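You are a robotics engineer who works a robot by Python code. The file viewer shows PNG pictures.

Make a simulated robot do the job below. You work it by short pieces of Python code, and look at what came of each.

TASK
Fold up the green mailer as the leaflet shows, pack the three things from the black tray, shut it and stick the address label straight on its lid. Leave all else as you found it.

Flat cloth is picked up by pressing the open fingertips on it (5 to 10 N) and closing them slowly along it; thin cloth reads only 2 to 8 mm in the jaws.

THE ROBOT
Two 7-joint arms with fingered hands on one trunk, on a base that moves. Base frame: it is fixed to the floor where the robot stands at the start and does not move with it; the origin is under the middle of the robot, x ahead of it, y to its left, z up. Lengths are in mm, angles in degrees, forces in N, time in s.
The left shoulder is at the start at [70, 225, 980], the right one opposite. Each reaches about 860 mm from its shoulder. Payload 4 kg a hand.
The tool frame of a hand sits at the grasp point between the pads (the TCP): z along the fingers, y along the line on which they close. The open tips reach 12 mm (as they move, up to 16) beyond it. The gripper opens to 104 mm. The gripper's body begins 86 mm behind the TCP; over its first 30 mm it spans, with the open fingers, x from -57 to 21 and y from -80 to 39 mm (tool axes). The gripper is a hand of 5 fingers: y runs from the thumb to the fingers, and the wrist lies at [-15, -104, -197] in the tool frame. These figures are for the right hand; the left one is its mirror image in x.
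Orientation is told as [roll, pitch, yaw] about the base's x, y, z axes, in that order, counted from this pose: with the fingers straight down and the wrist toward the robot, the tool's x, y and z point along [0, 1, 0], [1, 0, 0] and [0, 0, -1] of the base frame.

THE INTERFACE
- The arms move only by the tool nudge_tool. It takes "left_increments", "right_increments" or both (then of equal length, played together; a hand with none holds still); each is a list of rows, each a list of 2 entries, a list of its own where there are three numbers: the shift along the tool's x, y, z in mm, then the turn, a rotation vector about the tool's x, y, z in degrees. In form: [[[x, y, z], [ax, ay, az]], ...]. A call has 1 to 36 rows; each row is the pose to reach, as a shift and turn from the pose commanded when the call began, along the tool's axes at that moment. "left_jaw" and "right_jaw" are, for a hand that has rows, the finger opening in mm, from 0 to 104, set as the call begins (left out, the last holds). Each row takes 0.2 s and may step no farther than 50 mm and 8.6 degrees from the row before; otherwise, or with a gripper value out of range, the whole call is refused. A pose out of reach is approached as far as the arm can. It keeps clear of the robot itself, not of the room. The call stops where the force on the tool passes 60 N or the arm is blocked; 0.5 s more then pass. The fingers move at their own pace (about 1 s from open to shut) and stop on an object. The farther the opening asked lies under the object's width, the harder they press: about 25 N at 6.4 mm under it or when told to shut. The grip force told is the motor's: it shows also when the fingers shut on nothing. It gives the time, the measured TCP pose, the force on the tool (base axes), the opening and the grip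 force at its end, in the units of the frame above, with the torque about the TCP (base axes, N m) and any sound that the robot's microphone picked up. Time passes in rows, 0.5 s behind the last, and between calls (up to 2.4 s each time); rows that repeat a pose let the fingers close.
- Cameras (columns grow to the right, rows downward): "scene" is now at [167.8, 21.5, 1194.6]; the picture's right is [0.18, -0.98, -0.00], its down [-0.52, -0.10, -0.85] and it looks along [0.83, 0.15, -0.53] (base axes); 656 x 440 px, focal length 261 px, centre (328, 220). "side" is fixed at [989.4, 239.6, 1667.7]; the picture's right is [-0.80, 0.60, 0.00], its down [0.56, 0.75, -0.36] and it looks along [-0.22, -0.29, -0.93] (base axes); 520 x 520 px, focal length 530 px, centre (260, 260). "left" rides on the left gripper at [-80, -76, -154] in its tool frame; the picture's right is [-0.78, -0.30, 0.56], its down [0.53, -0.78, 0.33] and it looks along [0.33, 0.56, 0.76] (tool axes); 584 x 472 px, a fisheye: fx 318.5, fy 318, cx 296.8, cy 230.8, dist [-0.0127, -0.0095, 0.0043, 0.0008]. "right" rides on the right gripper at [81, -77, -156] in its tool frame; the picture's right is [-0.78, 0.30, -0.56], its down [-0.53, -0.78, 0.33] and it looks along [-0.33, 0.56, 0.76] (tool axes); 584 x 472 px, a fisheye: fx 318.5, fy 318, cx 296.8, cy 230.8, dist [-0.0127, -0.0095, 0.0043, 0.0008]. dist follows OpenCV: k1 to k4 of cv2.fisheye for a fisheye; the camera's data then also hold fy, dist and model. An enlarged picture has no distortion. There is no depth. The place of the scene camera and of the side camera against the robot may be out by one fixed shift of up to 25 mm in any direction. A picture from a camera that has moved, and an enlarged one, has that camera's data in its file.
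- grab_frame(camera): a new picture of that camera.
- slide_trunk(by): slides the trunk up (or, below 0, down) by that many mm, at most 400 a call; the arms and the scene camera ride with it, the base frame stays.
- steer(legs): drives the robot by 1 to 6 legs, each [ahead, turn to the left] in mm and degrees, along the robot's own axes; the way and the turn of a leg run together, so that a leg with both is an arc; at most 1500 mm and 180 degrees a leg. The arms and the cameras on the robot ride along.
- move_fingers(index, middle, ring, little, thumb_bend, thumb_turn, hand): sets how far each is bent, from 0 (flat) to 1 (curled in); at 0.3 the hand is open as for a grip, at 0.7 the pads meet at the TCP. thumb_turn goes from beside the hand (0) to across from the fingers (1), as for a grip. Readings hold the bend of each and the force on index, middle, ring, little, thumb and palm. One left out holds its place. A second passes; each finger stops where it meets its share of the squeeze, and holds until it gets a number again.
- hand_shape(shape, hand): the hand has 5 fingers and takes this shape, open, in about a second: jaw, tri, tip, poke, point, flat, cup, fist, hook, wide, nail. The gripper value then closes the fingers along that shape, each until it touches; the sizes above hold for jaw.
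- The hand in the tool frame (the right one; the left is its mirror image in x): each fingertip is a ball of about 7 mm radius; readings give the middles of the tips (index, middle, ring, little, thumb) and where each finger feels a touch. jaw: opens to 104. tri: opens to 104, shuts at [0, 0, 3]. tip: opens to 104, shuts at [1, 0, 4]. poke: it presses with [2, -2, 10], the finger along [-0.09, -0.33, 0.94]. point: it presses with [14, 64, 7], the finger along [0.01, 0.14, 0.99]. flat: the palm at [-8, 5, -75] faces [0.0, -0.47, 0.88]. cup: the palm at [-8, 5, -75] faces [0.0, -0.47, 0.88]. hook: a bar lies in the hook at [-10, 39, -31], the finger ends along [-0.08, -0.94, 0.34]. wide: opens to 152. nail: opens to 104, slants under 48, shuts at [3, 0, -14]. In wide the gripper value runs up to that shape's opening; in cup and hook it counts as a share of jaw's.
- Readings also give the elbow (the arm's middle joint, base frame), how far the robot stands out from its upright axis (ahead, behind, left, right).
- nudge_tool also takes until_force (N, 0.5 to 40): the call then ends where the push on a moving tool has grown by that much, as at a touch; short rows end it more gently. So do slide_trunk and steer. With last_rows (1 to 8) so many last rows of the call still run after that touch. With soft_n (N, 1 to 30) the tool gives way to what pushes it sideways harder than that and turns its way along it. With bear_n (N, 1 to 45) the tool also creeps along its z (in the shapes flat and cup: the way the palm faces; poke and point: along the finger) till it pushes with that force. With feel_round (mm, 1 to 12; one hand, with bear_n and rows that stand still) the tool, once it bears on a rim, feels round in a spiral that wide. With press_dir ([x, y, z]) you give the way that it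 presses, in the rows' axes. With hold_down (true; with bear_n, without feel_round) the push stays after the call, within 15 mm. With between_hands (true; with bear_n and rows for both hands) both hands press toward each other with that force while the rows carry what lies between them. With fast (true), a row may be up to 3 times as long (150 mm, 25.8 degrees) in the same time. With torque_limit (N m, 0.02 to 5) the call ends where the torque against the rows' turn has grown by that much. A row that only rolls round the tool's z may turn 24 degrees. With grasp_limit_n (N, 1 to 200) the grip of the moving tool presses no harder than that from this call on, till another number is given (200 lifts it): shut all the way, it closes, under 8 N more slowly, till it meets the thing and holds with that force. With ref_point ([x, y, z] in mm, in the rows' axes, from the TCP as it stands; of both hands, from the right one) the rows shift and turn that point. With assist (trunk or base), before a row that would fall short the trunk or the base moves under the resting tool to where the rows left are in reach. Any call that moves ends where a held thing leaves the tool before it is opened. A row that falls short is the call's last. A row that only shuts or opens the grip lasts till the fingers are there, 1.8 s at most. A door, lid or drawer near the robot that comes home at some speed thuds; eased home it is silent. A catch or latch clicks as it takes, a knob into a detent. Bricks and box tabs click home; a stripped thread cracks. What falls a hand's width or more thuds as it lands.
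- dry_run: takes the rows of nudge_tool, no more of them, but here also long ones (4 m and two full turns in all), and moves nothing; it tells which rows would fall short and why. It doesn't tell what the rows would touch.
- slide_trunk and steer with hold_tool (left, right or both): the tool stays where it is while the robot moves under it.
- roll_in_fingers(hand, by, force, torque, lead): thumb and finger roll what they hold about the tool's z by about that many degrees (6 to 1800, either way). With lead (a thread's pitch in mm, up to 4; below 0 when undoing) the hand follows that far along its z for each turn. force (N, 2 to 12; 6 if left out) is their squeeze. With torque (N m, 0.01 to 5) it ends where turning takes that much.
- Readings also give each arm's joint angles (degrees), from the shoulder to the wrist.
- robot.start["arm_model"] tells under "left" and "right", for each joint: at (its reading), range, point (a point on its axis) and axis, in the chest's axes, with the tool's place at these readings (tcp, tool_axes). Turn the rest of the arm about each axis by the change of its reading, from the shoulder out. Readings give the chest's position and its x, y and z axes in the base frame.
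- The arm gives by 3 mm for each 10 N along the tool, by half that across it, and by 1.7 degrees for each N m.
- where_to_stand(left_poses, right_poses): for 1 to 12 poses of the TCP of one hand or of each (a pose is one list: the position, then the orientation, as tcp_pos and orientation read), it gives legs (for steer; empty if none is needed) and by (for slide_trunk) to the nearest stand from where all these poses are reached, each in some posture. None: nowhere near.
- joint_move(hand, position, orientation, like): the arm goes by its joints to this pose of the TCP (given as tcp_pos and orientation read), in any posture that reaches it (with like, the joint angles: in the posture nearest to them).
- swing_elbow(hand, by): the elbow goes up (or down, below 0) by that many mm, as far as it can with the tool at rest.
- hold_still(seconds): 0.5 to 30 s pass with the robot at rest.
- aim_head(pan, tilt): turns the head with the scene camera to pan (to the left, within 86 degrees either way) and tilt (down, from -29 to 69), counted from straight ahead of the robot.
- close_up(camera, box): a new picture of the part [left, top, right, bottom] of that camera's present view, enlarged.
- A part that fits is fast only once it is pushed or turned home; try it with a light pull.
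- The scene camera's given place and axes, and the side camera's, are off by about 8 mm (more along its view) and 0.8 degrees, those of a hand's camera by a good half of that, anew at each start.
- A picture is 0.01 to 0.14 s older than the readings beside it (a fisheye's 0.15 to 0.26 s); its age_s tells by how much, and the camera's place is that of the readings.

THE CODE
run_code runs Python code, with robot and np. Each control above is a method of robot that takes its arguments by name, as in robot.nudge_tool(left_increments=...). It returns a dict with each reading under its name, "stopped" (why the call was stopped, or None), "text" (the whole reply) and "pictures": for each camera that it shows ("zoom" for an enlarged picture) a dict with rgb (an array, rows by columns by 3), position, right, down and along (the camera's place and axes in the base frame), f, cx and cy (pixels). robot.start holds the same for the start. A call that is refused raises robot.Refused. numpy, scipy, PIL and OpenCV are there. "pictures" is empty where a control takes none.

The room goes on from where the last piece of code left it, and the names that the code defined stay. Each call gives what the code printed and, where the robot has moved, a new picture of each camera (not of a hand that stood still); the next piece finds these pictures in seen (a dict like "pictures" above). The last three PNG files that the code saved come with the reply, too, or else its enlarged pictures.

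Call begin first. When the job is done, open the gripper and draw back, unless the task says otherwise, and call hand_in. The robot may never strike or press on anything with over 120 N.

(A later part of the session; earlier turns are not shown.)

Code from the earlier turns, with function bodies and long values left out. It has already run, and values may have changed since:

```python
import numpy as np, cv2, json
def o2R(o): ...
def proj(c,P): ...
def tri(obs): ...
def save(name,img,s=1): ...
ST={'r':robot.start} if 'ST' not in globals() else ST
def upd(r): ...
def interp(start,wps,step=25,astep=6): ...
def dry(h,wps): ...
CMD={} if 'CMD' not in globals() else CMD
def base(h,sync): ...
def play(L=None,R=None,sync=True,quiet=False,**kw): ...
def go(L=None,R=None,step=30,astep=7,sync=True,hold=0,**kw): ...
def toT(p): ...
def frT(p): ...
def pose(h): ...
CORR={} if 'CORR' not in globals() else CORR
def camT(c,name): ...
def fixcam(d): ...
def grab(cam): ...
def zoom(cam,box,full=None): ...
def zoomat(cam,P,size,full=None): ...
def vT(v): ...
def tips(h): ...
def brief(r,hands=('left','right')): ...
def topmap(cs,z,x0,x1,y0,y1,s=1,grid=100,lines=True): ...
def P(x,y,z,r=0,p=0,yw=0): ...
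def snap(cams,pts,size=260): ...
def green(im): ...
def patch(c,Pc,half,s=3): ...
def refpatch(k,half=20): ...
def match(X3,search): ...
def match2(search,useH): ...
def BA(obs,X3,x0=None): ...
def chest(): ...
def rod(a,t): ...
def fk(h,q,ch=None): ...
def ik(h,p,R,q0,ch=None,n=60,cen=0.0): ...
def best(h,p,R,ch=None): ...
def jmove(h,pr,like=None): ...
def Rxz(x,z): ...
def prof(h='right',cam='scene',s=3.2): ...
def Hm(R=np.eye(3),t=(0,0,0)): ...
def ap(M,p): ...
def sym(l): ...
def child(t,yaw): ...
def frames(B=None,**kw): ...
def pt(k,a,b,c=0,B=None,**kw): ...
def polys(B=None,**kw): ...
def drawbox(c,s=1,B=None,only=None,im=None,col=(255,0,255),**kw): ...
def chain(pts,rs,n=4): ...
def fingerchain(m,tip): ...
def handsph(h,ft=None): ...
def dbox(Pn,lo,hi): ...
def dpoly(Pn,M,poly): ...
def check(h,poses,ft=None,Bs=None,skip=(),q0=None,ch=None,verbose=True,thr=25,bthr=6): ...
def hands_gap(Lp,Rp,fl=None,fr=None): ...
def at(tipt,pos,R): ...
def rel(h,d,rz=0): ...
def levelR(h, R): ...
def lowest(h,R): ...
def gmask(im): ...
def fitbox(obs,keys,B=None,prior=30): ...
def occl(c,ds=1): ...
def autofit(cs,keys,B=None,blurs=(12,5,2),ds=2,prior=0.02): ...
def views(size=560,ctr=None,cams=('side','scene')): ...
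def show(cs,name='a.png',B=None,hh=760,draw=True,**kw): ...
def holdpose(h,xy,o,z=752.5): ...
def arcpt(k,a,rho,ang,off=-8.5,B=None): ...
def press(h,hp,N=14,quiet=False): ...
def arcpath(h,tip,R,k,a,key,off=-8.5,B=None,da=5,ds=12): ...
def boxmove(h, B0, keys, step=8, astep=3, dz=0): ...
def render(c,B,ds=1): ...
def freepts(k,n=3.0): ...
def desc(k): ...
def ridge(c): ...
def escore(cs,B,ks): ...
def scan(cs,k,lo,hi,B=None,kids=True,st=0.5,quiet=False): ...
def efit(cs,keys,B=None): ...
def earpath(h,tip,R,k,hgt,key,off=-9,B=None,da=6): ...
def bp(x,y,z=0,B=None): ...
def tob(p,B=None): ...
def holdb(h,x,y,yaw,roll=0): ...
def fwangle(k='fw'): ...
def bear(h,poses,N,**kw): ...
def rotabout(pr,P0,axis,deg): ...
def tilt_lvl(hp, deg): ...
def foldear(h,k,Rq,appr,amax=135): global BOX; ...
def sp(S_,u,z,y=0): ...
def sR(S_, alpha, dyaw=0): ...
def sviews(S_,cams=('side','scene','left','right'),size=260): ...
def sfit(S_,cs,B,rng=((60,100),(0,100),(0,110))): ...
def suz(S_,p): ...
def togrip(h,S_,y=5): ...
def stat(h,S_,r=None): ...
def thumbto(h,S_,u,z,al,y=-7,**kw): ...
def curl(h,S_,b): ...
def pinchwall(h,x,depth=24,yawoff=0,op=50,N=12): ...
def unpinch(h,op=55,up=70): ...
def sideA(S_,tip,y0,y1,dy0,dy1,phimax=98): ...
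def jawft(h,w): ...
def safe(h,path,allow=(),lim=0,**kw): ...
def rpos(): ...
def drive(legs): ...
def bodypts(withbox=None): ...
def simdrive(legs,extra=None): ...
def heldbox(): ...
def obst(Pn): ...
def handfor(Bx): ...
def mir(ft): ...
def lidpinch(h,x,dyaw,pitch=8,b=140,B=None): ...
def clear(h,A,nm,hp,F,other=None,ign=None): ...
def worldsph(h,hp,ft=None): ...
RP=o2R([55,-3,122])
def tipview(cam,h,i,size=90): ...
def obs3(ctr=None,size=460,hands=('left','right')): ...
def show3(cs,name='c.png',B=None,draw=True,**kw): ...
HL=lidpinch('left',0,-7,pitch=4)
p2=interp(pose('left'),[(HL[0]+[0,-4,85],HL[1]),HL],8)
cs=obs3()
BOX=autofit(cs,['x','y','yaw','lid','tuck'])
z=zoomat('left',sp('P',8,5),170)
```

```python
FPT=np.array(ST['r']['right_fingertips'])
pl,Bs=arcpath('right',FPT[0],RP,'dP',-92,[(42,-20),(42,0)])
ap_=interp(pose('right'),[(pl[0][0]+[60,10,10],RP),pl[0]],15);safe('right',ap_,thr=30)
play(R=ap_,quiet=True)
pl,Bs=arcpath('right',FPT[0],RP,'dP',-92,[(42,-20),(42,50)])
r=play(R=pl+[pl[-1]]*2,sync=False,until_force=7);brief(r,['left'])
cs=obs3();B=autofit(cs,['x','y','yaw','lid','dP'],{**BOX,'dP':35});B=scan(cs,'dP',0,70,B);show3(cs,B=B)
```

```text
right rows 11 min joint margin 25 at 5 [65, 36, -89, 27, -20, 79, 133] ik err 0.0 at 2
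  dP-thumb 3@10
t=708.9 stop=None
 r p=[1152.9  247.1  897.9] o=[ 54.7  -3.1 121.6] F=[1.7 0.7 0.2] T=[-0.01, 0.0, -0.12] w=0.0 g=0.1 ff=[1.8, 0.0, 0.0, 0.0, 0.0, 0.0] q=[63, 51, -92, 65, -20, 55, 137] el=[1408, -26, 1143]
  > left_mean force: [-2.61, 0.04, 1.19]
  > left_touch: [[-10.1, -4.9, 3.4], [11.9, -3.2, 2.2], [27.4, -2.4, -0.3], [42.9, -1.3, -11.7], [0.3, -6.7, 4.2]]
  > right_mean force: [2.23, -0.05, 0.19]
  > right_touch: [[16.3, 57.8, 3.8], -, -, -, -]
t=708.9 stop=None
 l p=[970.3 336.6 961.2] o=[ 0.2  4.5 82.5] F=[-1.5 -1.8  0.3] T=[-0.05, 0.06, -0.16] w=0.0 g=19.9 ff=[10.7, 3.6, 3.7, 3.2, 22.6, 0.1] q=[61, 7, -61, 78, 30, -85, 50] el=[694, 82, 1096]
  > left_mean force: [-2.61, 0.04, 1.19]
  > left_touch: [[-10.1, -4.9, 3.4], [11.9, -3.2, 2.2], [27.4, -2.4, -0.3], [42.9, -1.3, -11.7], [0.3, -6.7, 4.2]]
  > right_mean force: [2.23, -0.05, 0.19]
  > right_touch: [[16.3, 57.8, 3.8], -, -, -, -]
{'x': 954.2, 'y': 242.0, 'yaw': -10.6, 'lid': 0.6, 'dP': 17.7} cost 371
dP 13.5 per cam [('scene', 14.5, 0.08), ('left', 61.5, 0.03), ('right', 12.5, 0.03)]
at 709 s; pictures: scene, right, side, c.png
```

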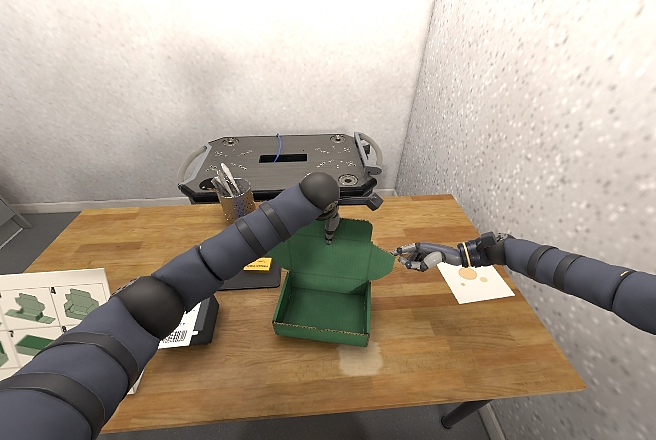

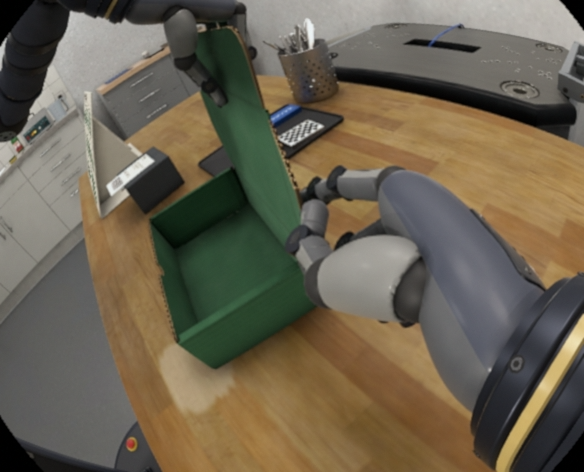

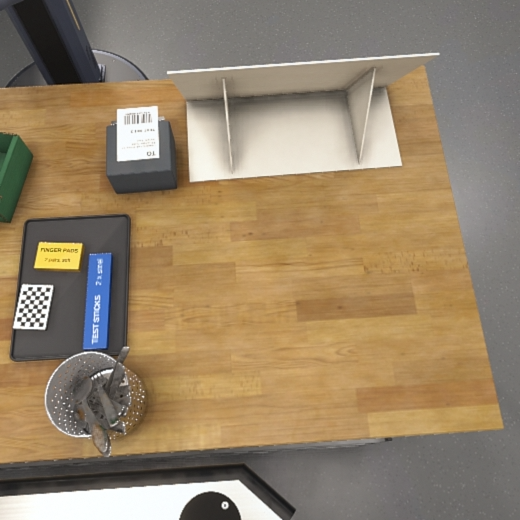

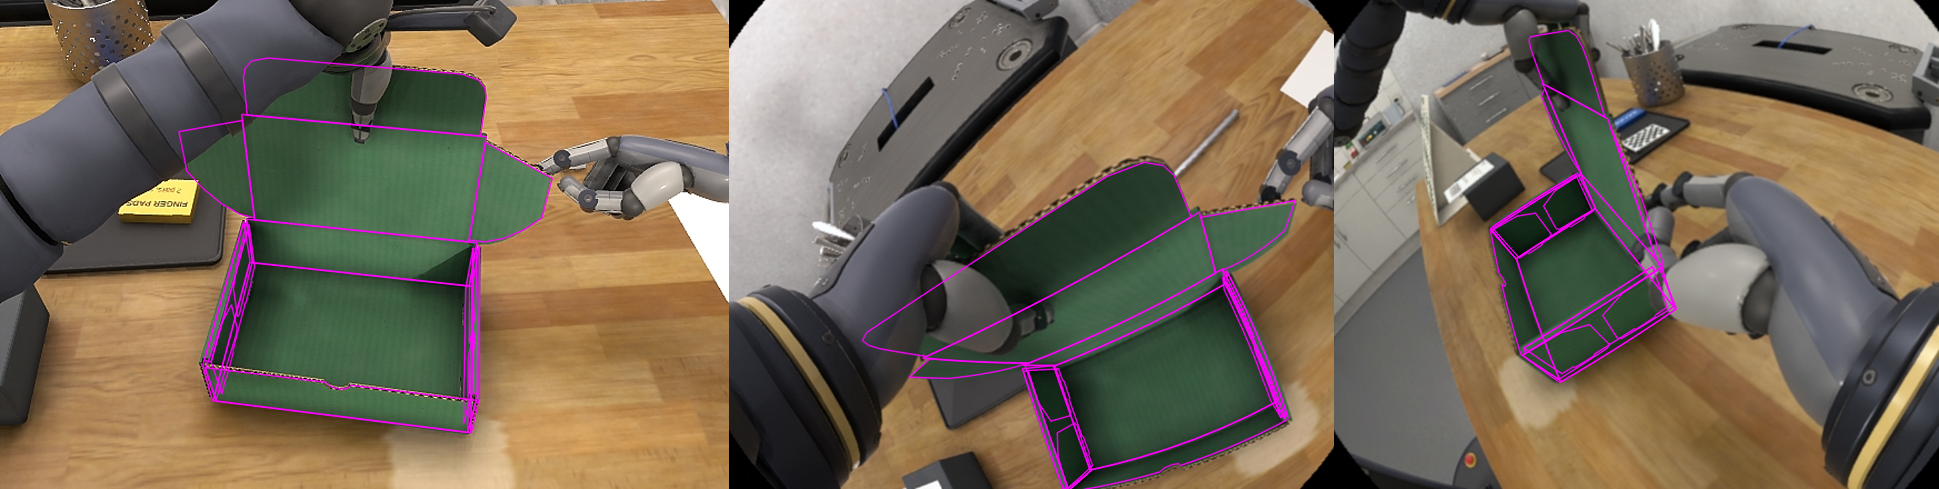

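```python
r=upd(robot.move_fingers(hand='right',thumb_bend=0.35));r=upd(robot.hold_still(seconds=1));print(np.array(r['right_fingertips']))
def MF(h,r=None):
    r=r or ST['r'];return vT(r.get(h+'_mean force',r[h+'_force']))
def polar(k,P_,B,off=8.5):
    q=ap(np.linalg.inv(frames(B,**{k:0})[k]),P_);d=np.hypot(q[1],q[2])
    return q[0],np.sqrt(max(d*d-off*off,1)),np.degrees(np.arctan2(q[2],q[1])+np.arcsin(min(1,off/d)))
def flapstep(h,k,Rr,B,dphi,a0,rho0=42,uf=8):
    K='L' if h=='left' else 'R';tip=np.array(ST['r'][h+'_fingertips'][0])
    a,rho,ph=polar(k,tips(h)[0],B)
    pl,_=arcpath(h,tip,Rr,k,a,[(rho,ph),(rho+np.clip(rho0-rho,-4,4),ph+dphi)],B=B,da=4)
    r=play(**{K:pl[1:]+[pl[-1]]*2},until_force=uf,quiet=True)
    cs=obs3();B=autofit(cs,['x','y','yaw','lid',k],{**B,k:ph+dphi*0.8},blurs=(6,2))
    a,rho,ph=polar(k,tips(h)[0],B);print('  by finger: a %.0f rho %.0f phi %.1f'%(a,rho,ph),'F',MF(h),'ff',r[h+'_finger forces'])
    return B,cs
for i in range(2): B,cs=flapstep('right','dP',RP,B,25,-92)
show3(cs,B=B)
```

```text
[[ 14.2  61.6  -0.3]
 [ -9.8  -6.7 -56.9]
 [-25.  -10.7 -62.3]
 [-37.4  -9.2 -67.1]
 [ 15.9 -55.1   2. ]]
{'x': 946.0, 'y': 237.9, 'yaw': -14.8, 'lid': -1.0, 'dP': 20.0} cost 488
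  by finger: a -92 rho 37 phi 20.7 F [ 1.7  2.8 -1.2] ff [3.1, 0.1, 0.1, 0.1, 0.1, 0.0]
{'x': 945.7, 'y': 237.6, 'yaw': -15.2, 'lid': -0.9, 'dP': 42.6} cost 482
  by finger: a -93 rho 39 phi 39.8 F [ 1.9  3.2 -0.3] ff [3.4, 0.0, 0.0, 0.0, 0.0, 0.0]
at 715 s; pictures: scene, right, side, c.png
```

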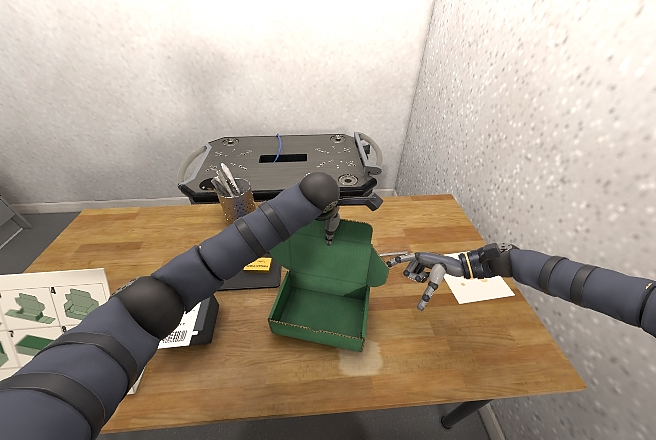

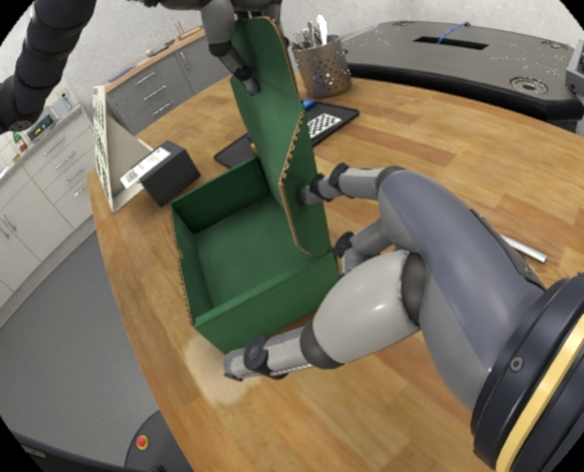

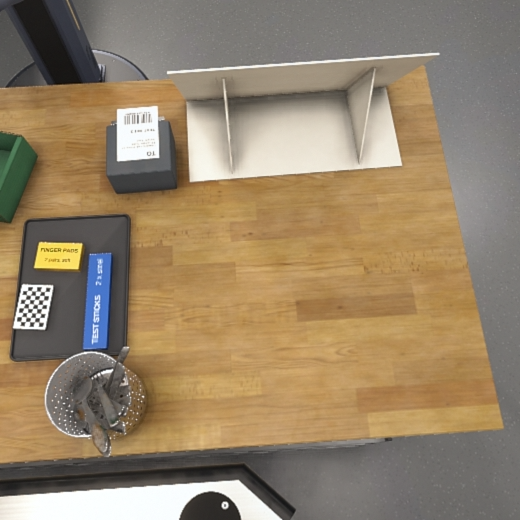

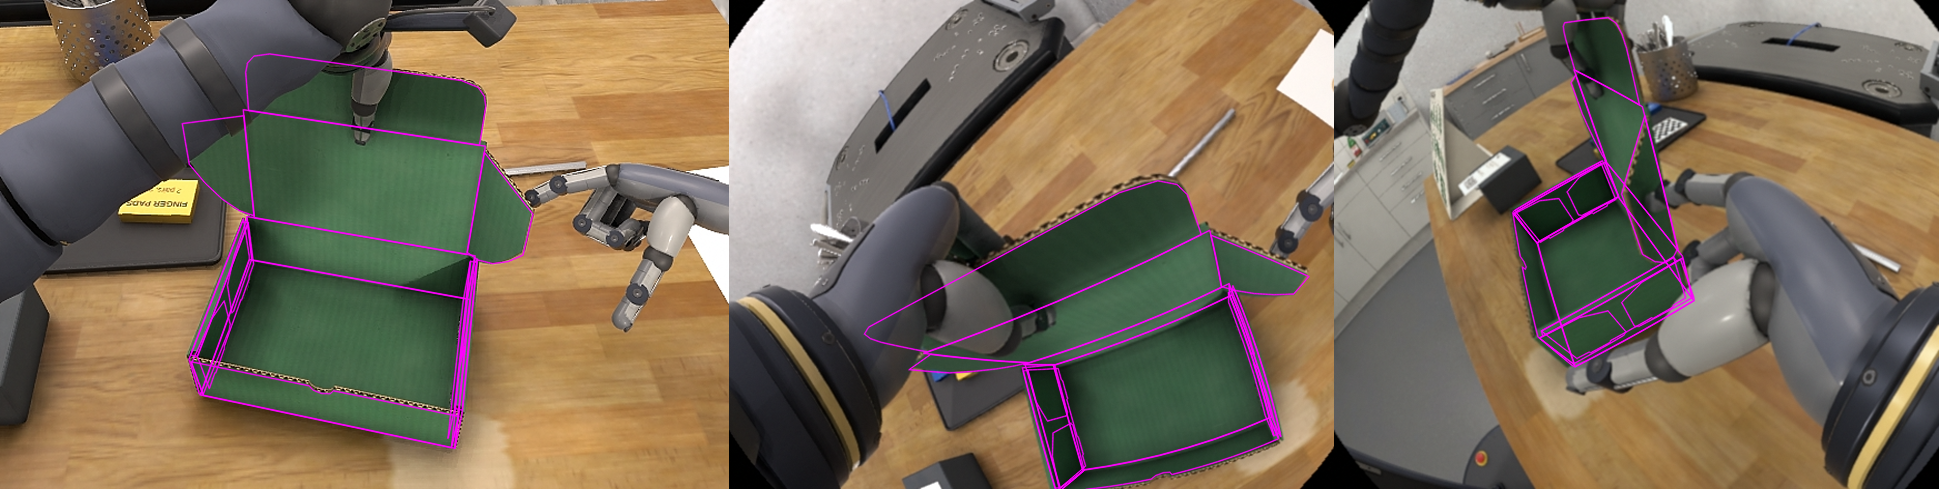

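```python
tip=np.array(ST['r']['right_fingertips'][0]);RP2=o2R([55,-3,114])
go(R=at(tip,tips('right')[0],RP2),astep=2,quiet=True,until_force=6)
for i in range(3): B,cs=flapstep('right','dP',RP2,B,25,-92)
show3(cs,B=B)
```

```text
{'x': 993.5, 'y': 242.2, 'yaw': 12.0, 'lid': -1.6, 'dP': 51.3} cost 465
  by finger: a -86 rho 100 phi 104.8 F [ 0.4 -0.1 -0.4] ff [0.0, 0.2, 0.0, 0.1, 0.1, 0.0]
{'x': 979.6, 'y': 238.5, 'yaw': 1.7, 'lid': -1.6, 'dP': 123.6} cost 1373
  by finger: a -88 rho 80 phi 128.3 F [-0.1  0.4  0. ] ff [0.0, 0.0, 0.0, 0.0, 0.0, 0.0]
{'x': 973.5, 'y': 243.1, 'yaw': 0.6, 'lid': 0.9, 'dP': 148.3} cost 775
  by finger: a -90 rho 71 phi 151.1 F [-0.2 -0.  -0.1] ff [0.0, 0.0, 0.0, 0.1, 0.0, 0.2]
at 723 s; pictures: scene, right, side, c.png
```

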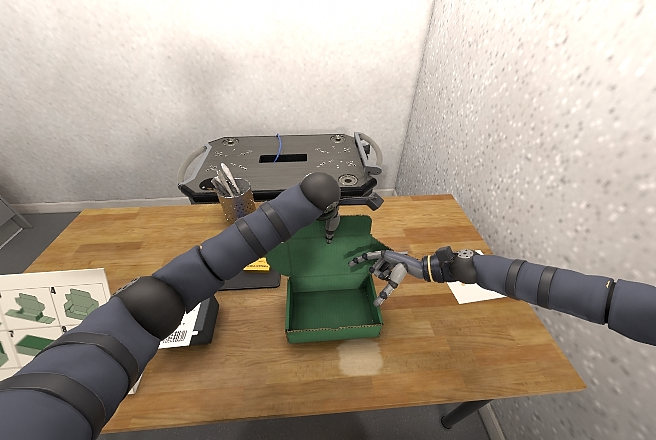

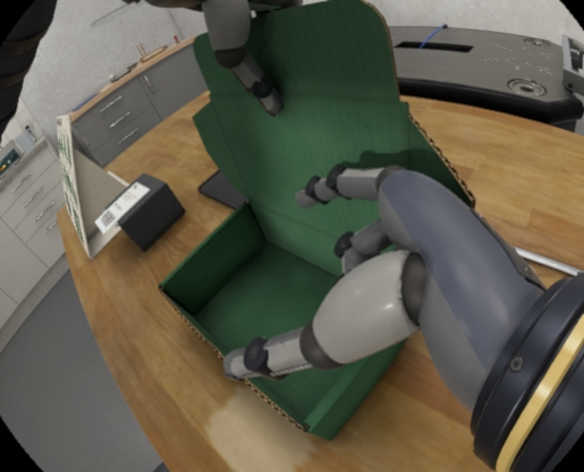

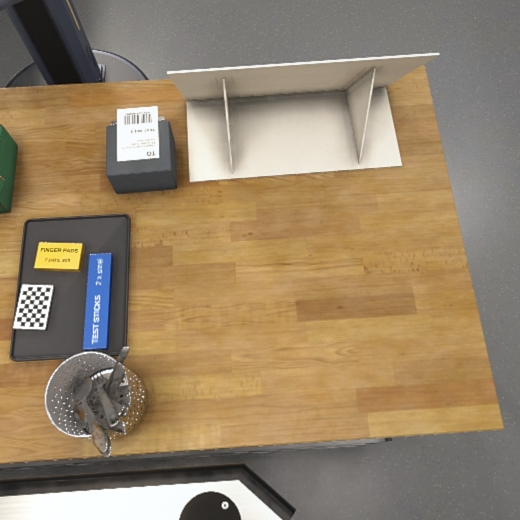

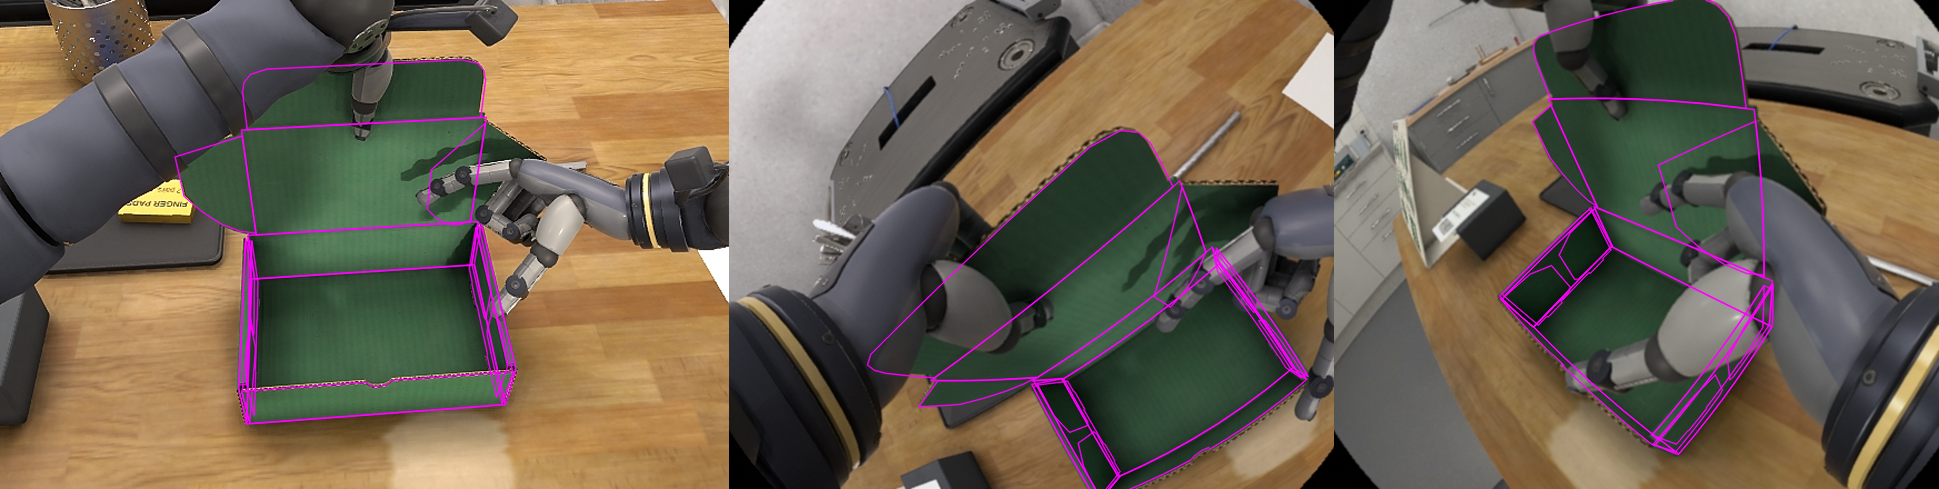

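```python
B=autofit(cs,['x','y','yaw','lid','dP'],{**B,'dP':35});B=scan(cs,'dP',10,70,B);BOX=dict(B)
FPT=np.array(ST['r']['right_fingertips']);p,R=pose('right')
t0=arcpt('dP',-92,38,BOX['dP']-18)
path=interp((p,R),[(p+[20,-30,5],R),(p+[150,-30,5],R),at(FPT[0],t0+[30,0,0],RP),at(FPT[0],t0,RP)],12,4)
safe('right',path);r=play(R=path,until_force=4)
cs=obs3();BOX=autofit(cs,['x','y','yaw','lid','dP']);show3(cs)
```

```text
{'x': 973.1, 'y': 243.7, 'yaw': 0.9, 'lid': 1.1, 'dP': 32.9} cost 242
dP 32.0 per cam [('scene', 31.0, 0.05), ('left', 27.5, 0.01), ('right', 32.5, 0.03)]
right rows 25 min joint margin 37 at 0 [68, 51, -103, 86, -9, 28, 135] ik err 0.0 at 16
  dP-little 3@0; dP-palm 1@0; dP-ring 5@0
t=734.9 stop=None
 r p=[1158.   281.4  899.2] o=[ 54.6  -3.2 122.1] F=[ 0.1  0.3 -0.8] T=[0.02, -0.03, 0.04] w=101.1 g=0.1 ff=[0.1, 0.0, 0.1, 0.1, 0.0, 0.0] q=[64, 44, -90, 53, -20, 62, 136] el=[1380, -1, 1135]
  > left_touch: [[-6.3, -0.9, 4.0], [10.1, -2.8, 3.4], [25.5, -5.3, -2.4], -, [1.0, -4.9, 2.5]]
{'x': 972.9, 'y': 242.8, 'yaw': 0.7, 'lid': 1.0, 'dP': 41.1} cost 493
at 735 s; pictures: scene, right, side, c.png
```

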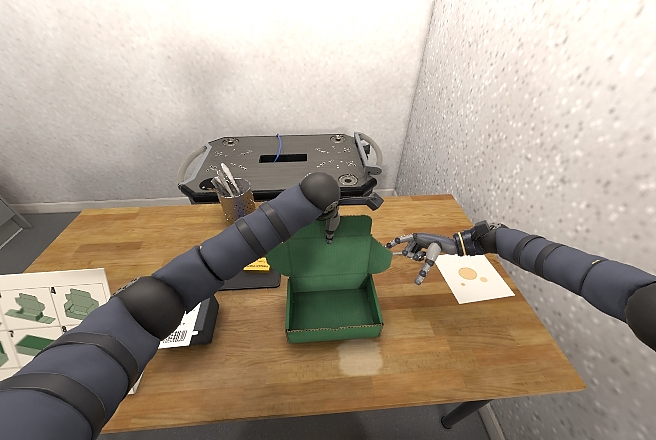

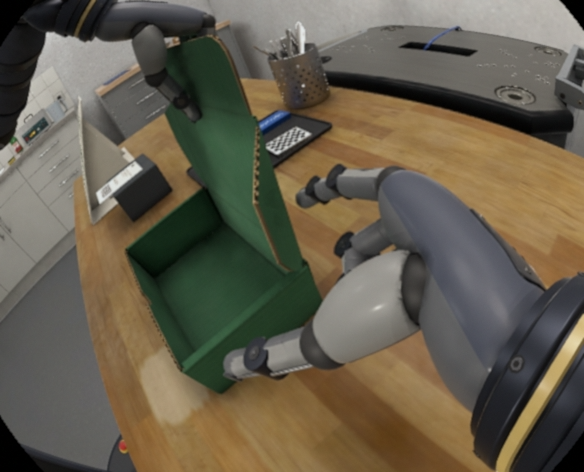

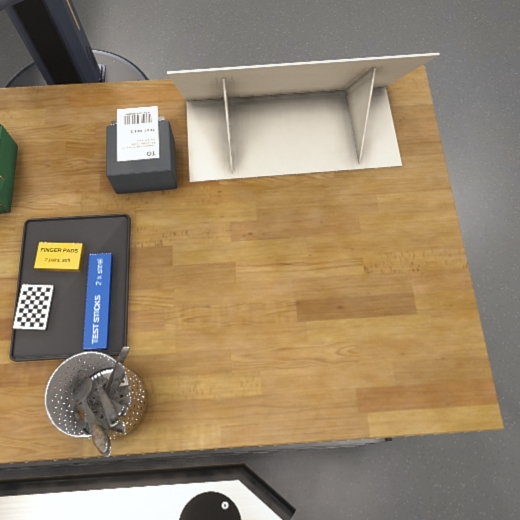

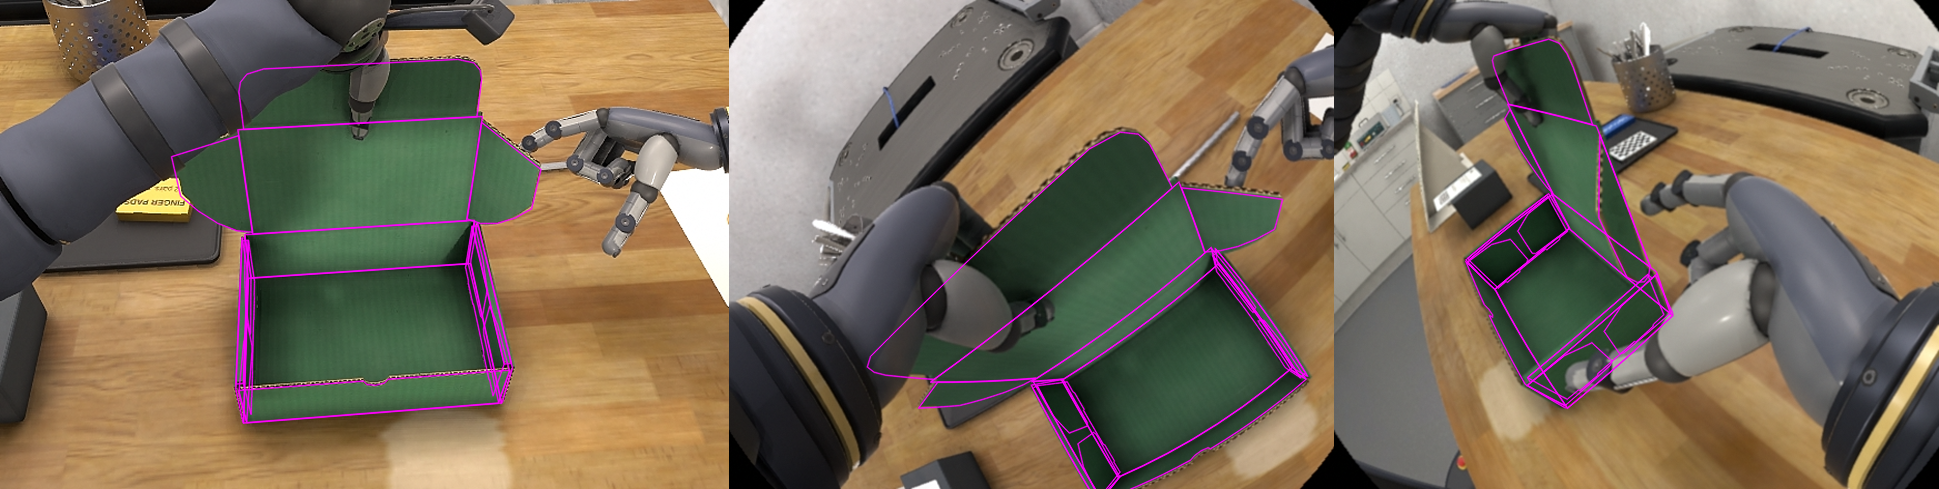

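```python
def nomstep(h,k,Rr,a,key,B,uf=8,fit=True):
    K='L' if h=='left' else 'R';tip=np.array(ST['r'][h+'_fingertips'][0]) if False else TIP[h]
    pl,_=arcpath(h,tip,Rr,k,a,key,B=BOX,da=4)
    r=play(**{K:pl+[pl[-1]]*2},until_force=uf,quiet=True,sync=False)
    cs=obs3();B=autofit(cs,['x','y','yaw','lid',k],{**B,k:key[-1][1]-8},blurs=(8,2))
    a,rho,ph=polar(k,tips(h)[0],B);print('  by finger: a %.0f rho %.0f phi %.1f'%(a,rho,ph),'F',MF(h),'ff',r[h+'_finger forces'],r.get(h+'_touch'))
    return B,cs
TIP={'right':FPT[0].copy()}
B,cs=nomstep('right','dP',RP,-92,[(38,20),(39,75)],BOX)
B,cs=nomstep('right','dP',RP,-92,[(39,75),(40,100)],B)
show3(cs,B=B)
```

```text
{'x': 970.0, 'y': 243.1, 'yaw': -0.7, 'lid': 1.2, 'dP': 77.1} cost 409
  by finger: a -92 rho 36 phi 69.8 F [ 1.6  1.1 -0.1] ff [1.7, 0.0, 0.0, 0.0, 0.1, 0.0] [[19.4, 67.1, 4.8], None, None, None, None]
{'x': 967.7, 'y': 243.3, 'yaw': -1.9, 'lid': 1.1, 'dP': 103.5} cost 382
  by finger: a -92 rho 34 phi 96.0 F [2.4 0.7 0.1] ff [2.3, 0.0, 0.0, 0.0, 0.0, 0.0] [[17.7, 65.8, 5.9], None, None, None, None]
at 741 s; pictures: scene, right, side, c.png
```

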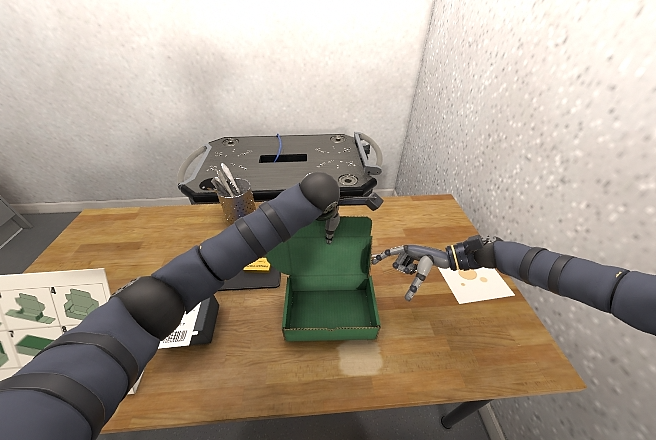

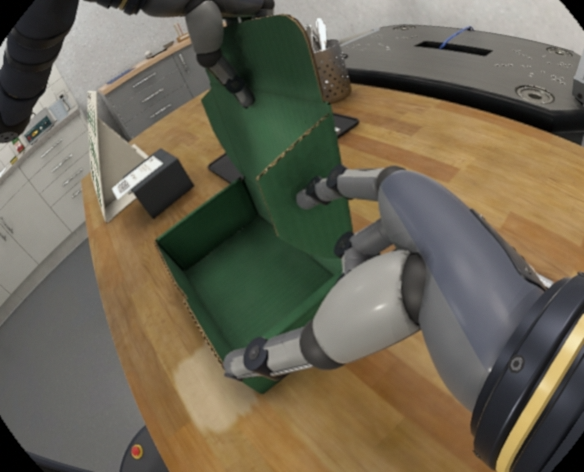

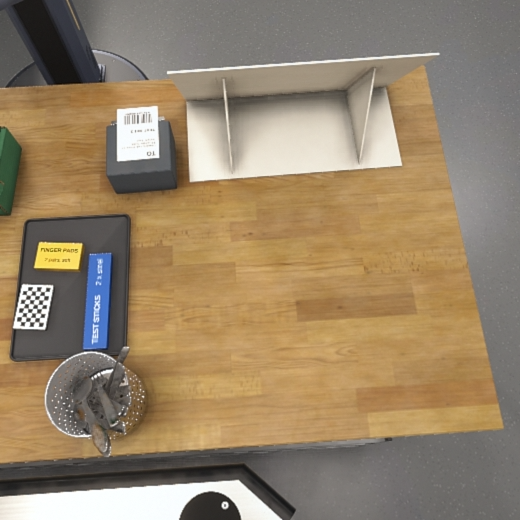

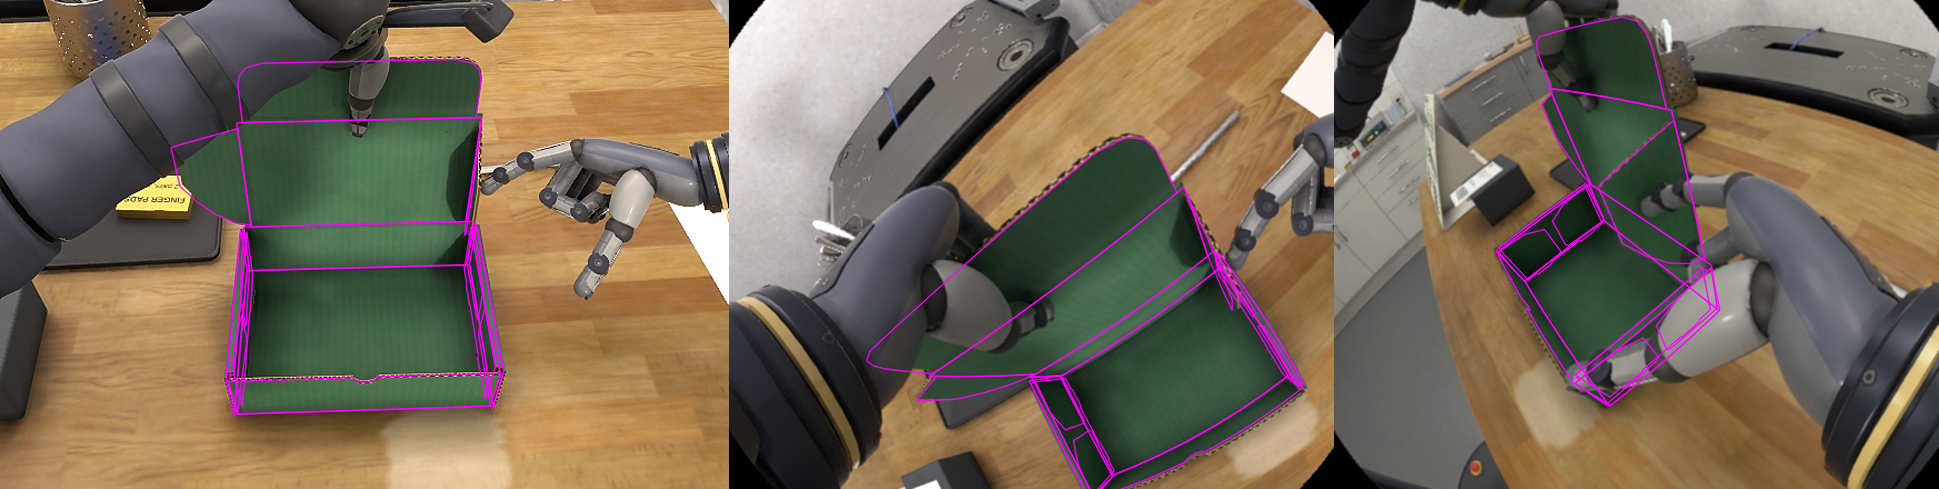

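```python
def flapang(k,B,lo,hi,cams=('left','right','scene'),name='a.png'):
    cs=views(190,pt(k,(-95 if k=='dP' else 95),25,0,B),cams)
    # joint search of the flap angle with small offsets of the lid
    out=[]
    for c in cs:
        bst=(-1,)
        for dx in (-3,-1.5,0,1.5,3):
            for dy in (-3,0,3):
                for a in np.arange(lo,hi,1.):
                    v=escore([c],{**B,'x':B['x']+dx,'y':B['y']+dy,k:a},[k])
                    if v>bst[0]: bst=(v,a,dx,dy)
        out.append((c['name'],round(float(bst[0]),2),)+tuple(float(v) for v in bst[1:]))
    print(k,out);return cs,out
B,cs=nomstep('right','dP',RP,-92,[(40,100),(39,126)],B)
cz,o=flapang('dP',B,105,140)
B,cs=nomstep('right','dP',RP,-92,[(39,126),(40,65)],B)
B=autofit(cs,['x','y','yaw','lid','dP'],{**B,'dP':88},blurs=(5,2))
cz,o=flapang('dP',B,70,110);show3(cz,B=B,only=['dP','iP','tP'])
```

```text
{'x': 968.1, 'y': 244.3, 'yaw': -1.7, 'lid': 1.3, 'dP': 120.3} cost 565
  by finger: a -91 rho 36 phi 121.6 F [ 2.  -0.1  0.2] ff [2.1, 0.0, 0.1, 0.1, 0.1, 0.0] [[18.4, 64.1, 6.9], None, None, None, None]
dP [('left', 0.13, 121.0, -3.0, 0.0), ('right', 0.05, 126.0, 1.5, 0.0), ('scene', 0.18, 123.0, 0.0, 3.0)]
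{'x': 972.8, 'y': 242.7, 'yaw': -0.0, 'lid': 0.9, 'dP': 86.5} cost 393
  by finger: a -94 rho 38 phi 65.1 F [-0.3  0.   0.5] ff [0.2, 0.1, 0.1, 0.1, 0.0, 0.1] None
{'x': 972.7, 'y': 242.5, 'yaw': -0.0, 'lid': 0.8, 'dP': 86.3} cost 395
dP [('left', 0.13, 82.0, -1.5, 0.0), ('right', 0.1, 85.0, 1.5, 0.0), ('scene', 0.16, 85.0, 0.0, 0.0)]
at 747 s; pictures: scene, right, side, c.png
```

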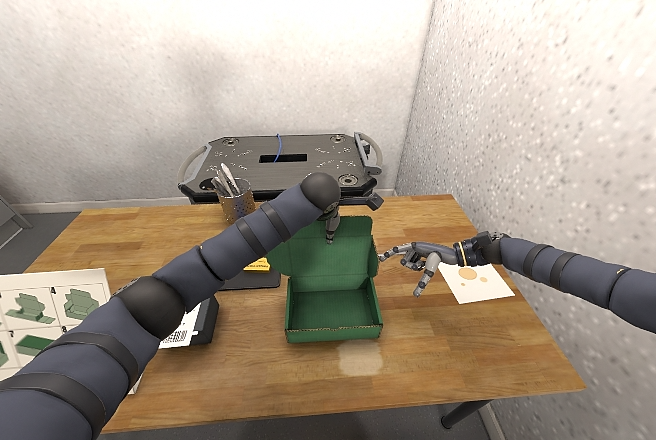

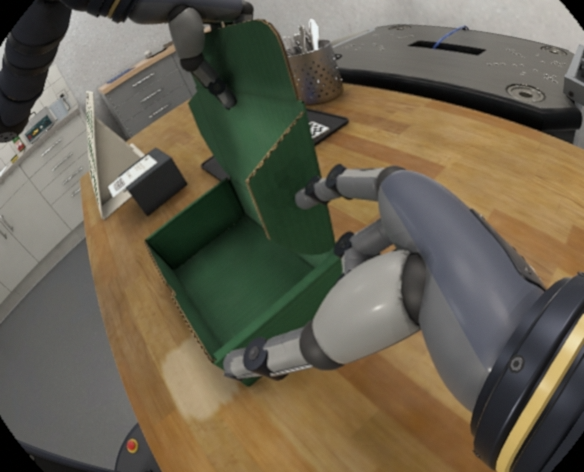

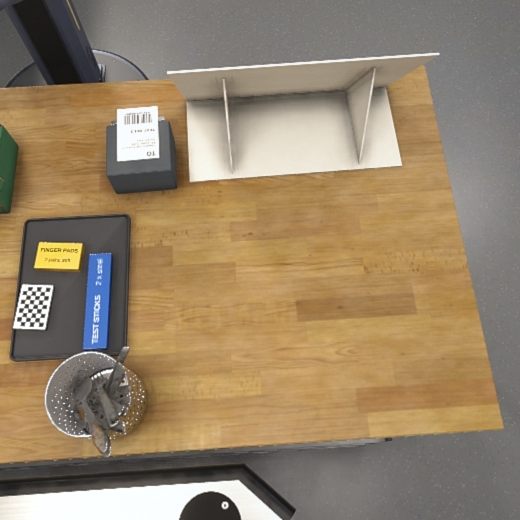

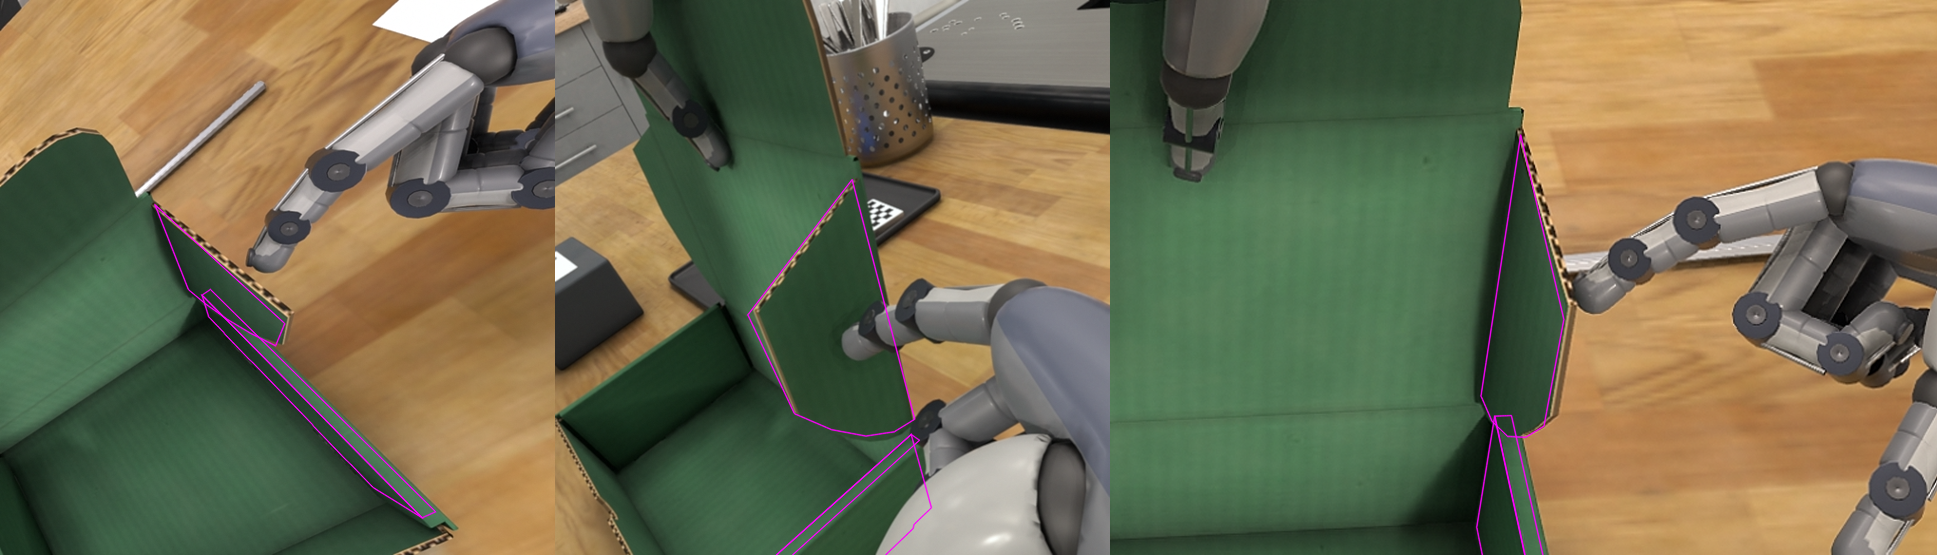

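```python
B,cs=nomstep('right','dP',RP,-92,[(40,65),(40,100),(38,135)],B)
cz,o=flapang('dP',B,115,145)
B,cs=nomstep('right','dP',RP,-92,[(38,135),(40,65)],B)
B=autofit(cs,['x','y','yaw','lid','dP'],{**B,'dP':90},blurs=(5,2))
cz,o=flapang('dP',B,75,110);show3(cz,B=B,only=['dP','iP','tP'])
```

```text
{'x': 964.9, 'y': 243.4, 'yaw': -2.2, 'lid': 0.5, 'dP': 129.8} cost 513
  by finger: a -90 rho 32 phi 125.4 F [ 2.3 -0.9  0.8] ff [2.6, 0.0, 0.0, 0.1, 0.1, 0.0] [[11.4, 65.0, 7.3], None, None, None, None]
dP [('left', 0.12, 125.0, -3.0, 3.0), ('right', 0.05, 131.0, 1.5, -3.0), ('scene', 0.17, 127.0, 0.0, 3.0)]
{'x': 967.5, 'y': 246.2, 'yaw': -2.5, 'lid': 2.2, 'dP': 93.9} cost 355
  by finger: a -94 rho 39 phi 57.9 F [-0.1 -0.5 -0.2] ff [0.0, 0.0, 0.0, 0.0, 0.0, 0.1] None
{'x': 967.6, 'y': 246.2, 'yaw': -2.5, 'lid': 2.2, 'dP': 94.1} cost 347
dP [('left', 0.14, 91.0, -1.5, 0.0), ('right', 0.11, 96.0, 0.0, 0.0), ('scene', 0.18, 93.0, 0.0, 0.0)]
at 756 s; pictures: scene, side, c.png
```

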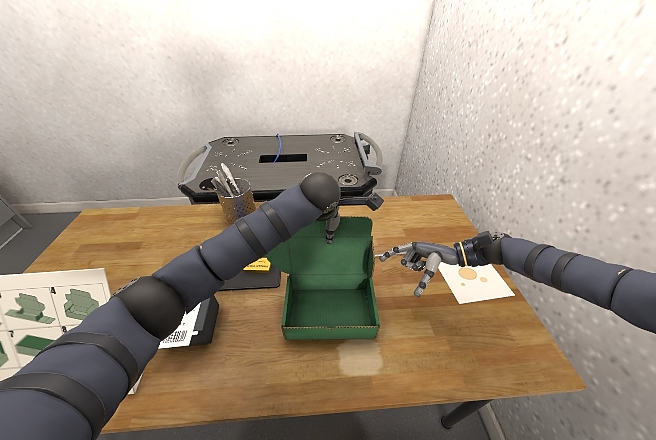

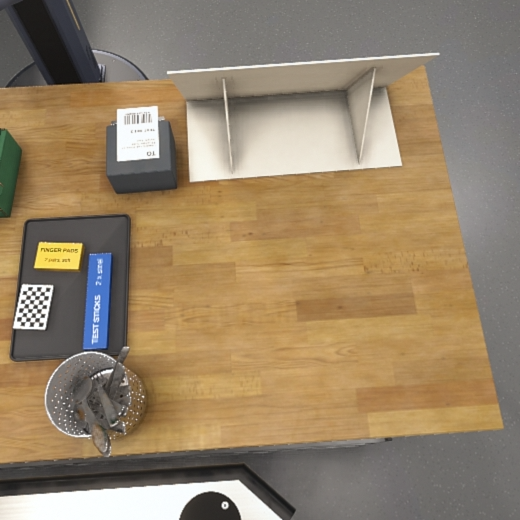

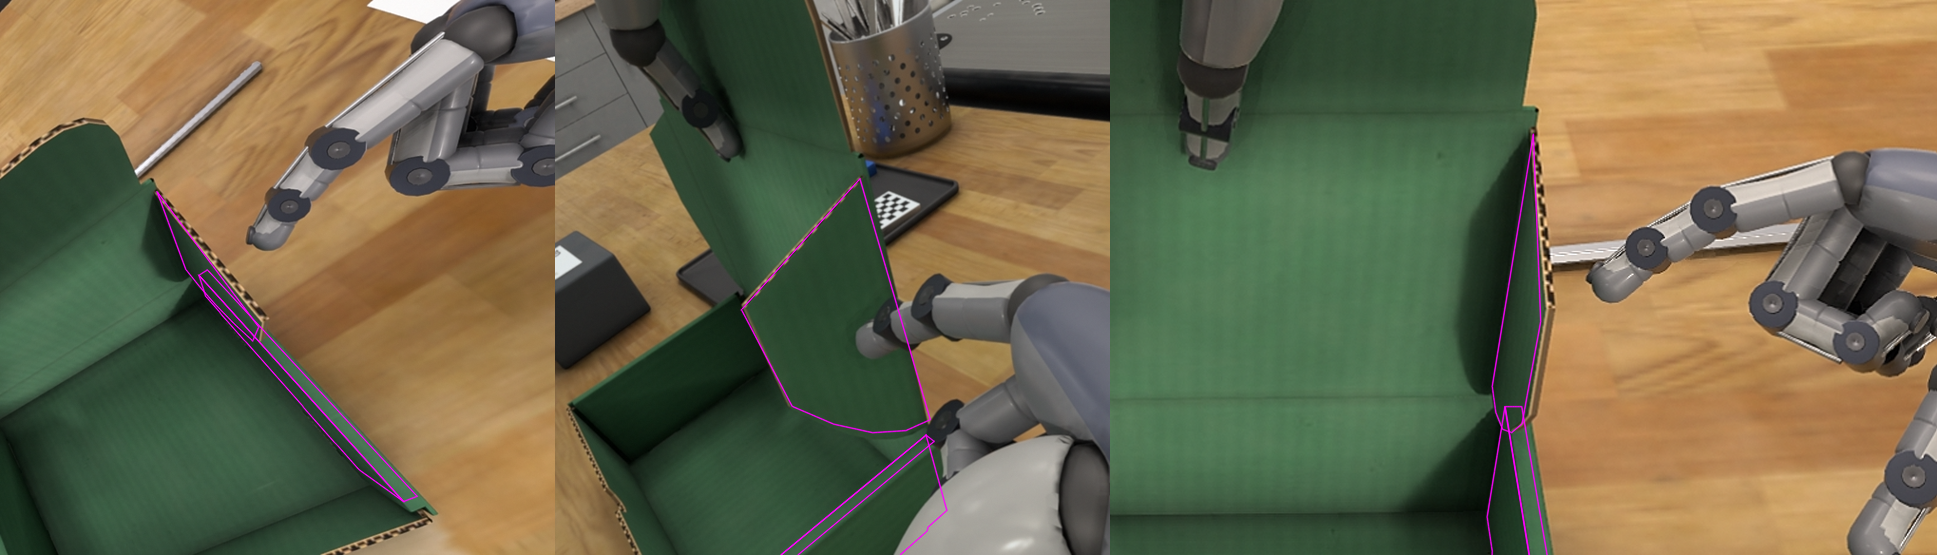

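```python
BOX={**B,'dP':92.5}
p,R=pose('right');path=interp((p,R),[(p+[70,-40,30],R)],15);safe('right',path);play(R=path,quiet=True)
r=play(L=[pose('left')]*6,left_jaw=44,quiet=True)
p,R=pose('left');path=interp((p,R),[(p+[0,-4,105],R)],12);r=play(L=path,until_force=4,quiet=True)
upd(robot.hand_shape(shape='jaw',hand='right'))
cs=obs3();BOX=autofit(cs,['x','y','yaw','lid','tuck'],blurs=(6,2))
def mirR(o,B=None):
    # mirror a right-hand orientation (given for box yaw 0) to the left hand
    return o2R([-o[0],o[1],180-o[2]])
RM=mirR([55,-3,122]);FPL=mir(FPT)
pl,Bs=arcpath('left',FPL[0],RM,'dM',92,[(42,-25),(42,135)])
q0=best('left',*pl[0])[0];print(q0.round(),pl[0][0]);check('left',pl,ft=FPL,Bs=[{**b,'dM':max(0,b['dM'])} for b in Bs],q0=q0,thr=70)
stL=(pl[0][0]+[-40,-90,70],RM);q2=best('left',*stL)[0];check('left',[stL],ft=FPL,q0=q2,thr=70)
q1=np.array(ST['r']['left_joint angles']);print(q1,q2.round())
pL=interp(pose('left'),[(np.array([780,240,1070.]),o2R([0,0,75])),stL],25,6);check('left',pL,thr=70)
HR=lidpinch('right',-25,5,pitch=4);upR=(HR[0]+[0,-4,105],HR[1])
pR=interp(pose('right'),[(np.array([1200,220,1070.]),o2R([10,0,110])),upR],25,6);check('right',pR,thr=70,ft=jawft('right',44));print(best('right',*upR)[0].round())
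print(hands_gap(pl,[HR],FPL,jawft('right',4)))
```

```text
right rows 6 min joint margin 37 at 0 [65, 52, -95, 68, -17, 54, 135] ik err 0.0 at 2
  
{'x': 967.2, 'y': 247.1, 'yaw': -2.8, 'lid': 1.9, 'tuck': 1.7} cost 304
[ 41.  25. -24.  52.  98. -76. -22.] [790.9 313.7 898.8]
left rows 34 min joint margin 39 at 2 [39, 25, -22, 54, 98, -76, -22] ik err 0.0 at 2
  dM-index 0@14; leaf-arm 21@8; leaf-wrist 35@13
left rows 1 min joint margin 41 at 0 [25, 41, -17, 86, 105, -74, -6] ik err 0.0 at 0
  leaf-arm 14@0; leaf-wrist 9@0
[ 70.1   5.9 -56.3  80.9  35.8 -95.6  49. ] [ 25.  41. -18.  86. 105. -74.  -6.]
left rows 19 min joint margin 24 at 8 [86, 54, -82, 120, 61, -73, 55] ik err 0.0 at 5
  leaf-arm 14@18; leaf-wrist 9@18
right rows 20 min joint margin 0 at 4 [105, 72, -119, 104, -58, 37, 172] ik err 182.7 at 19
  
[ 92.  17. -88.  85.  61. -79.  68.]
(65, 33, 'index', 'thumb')
at 766 s; pictures: scene, right, left, side, 1114_zoom.png
```

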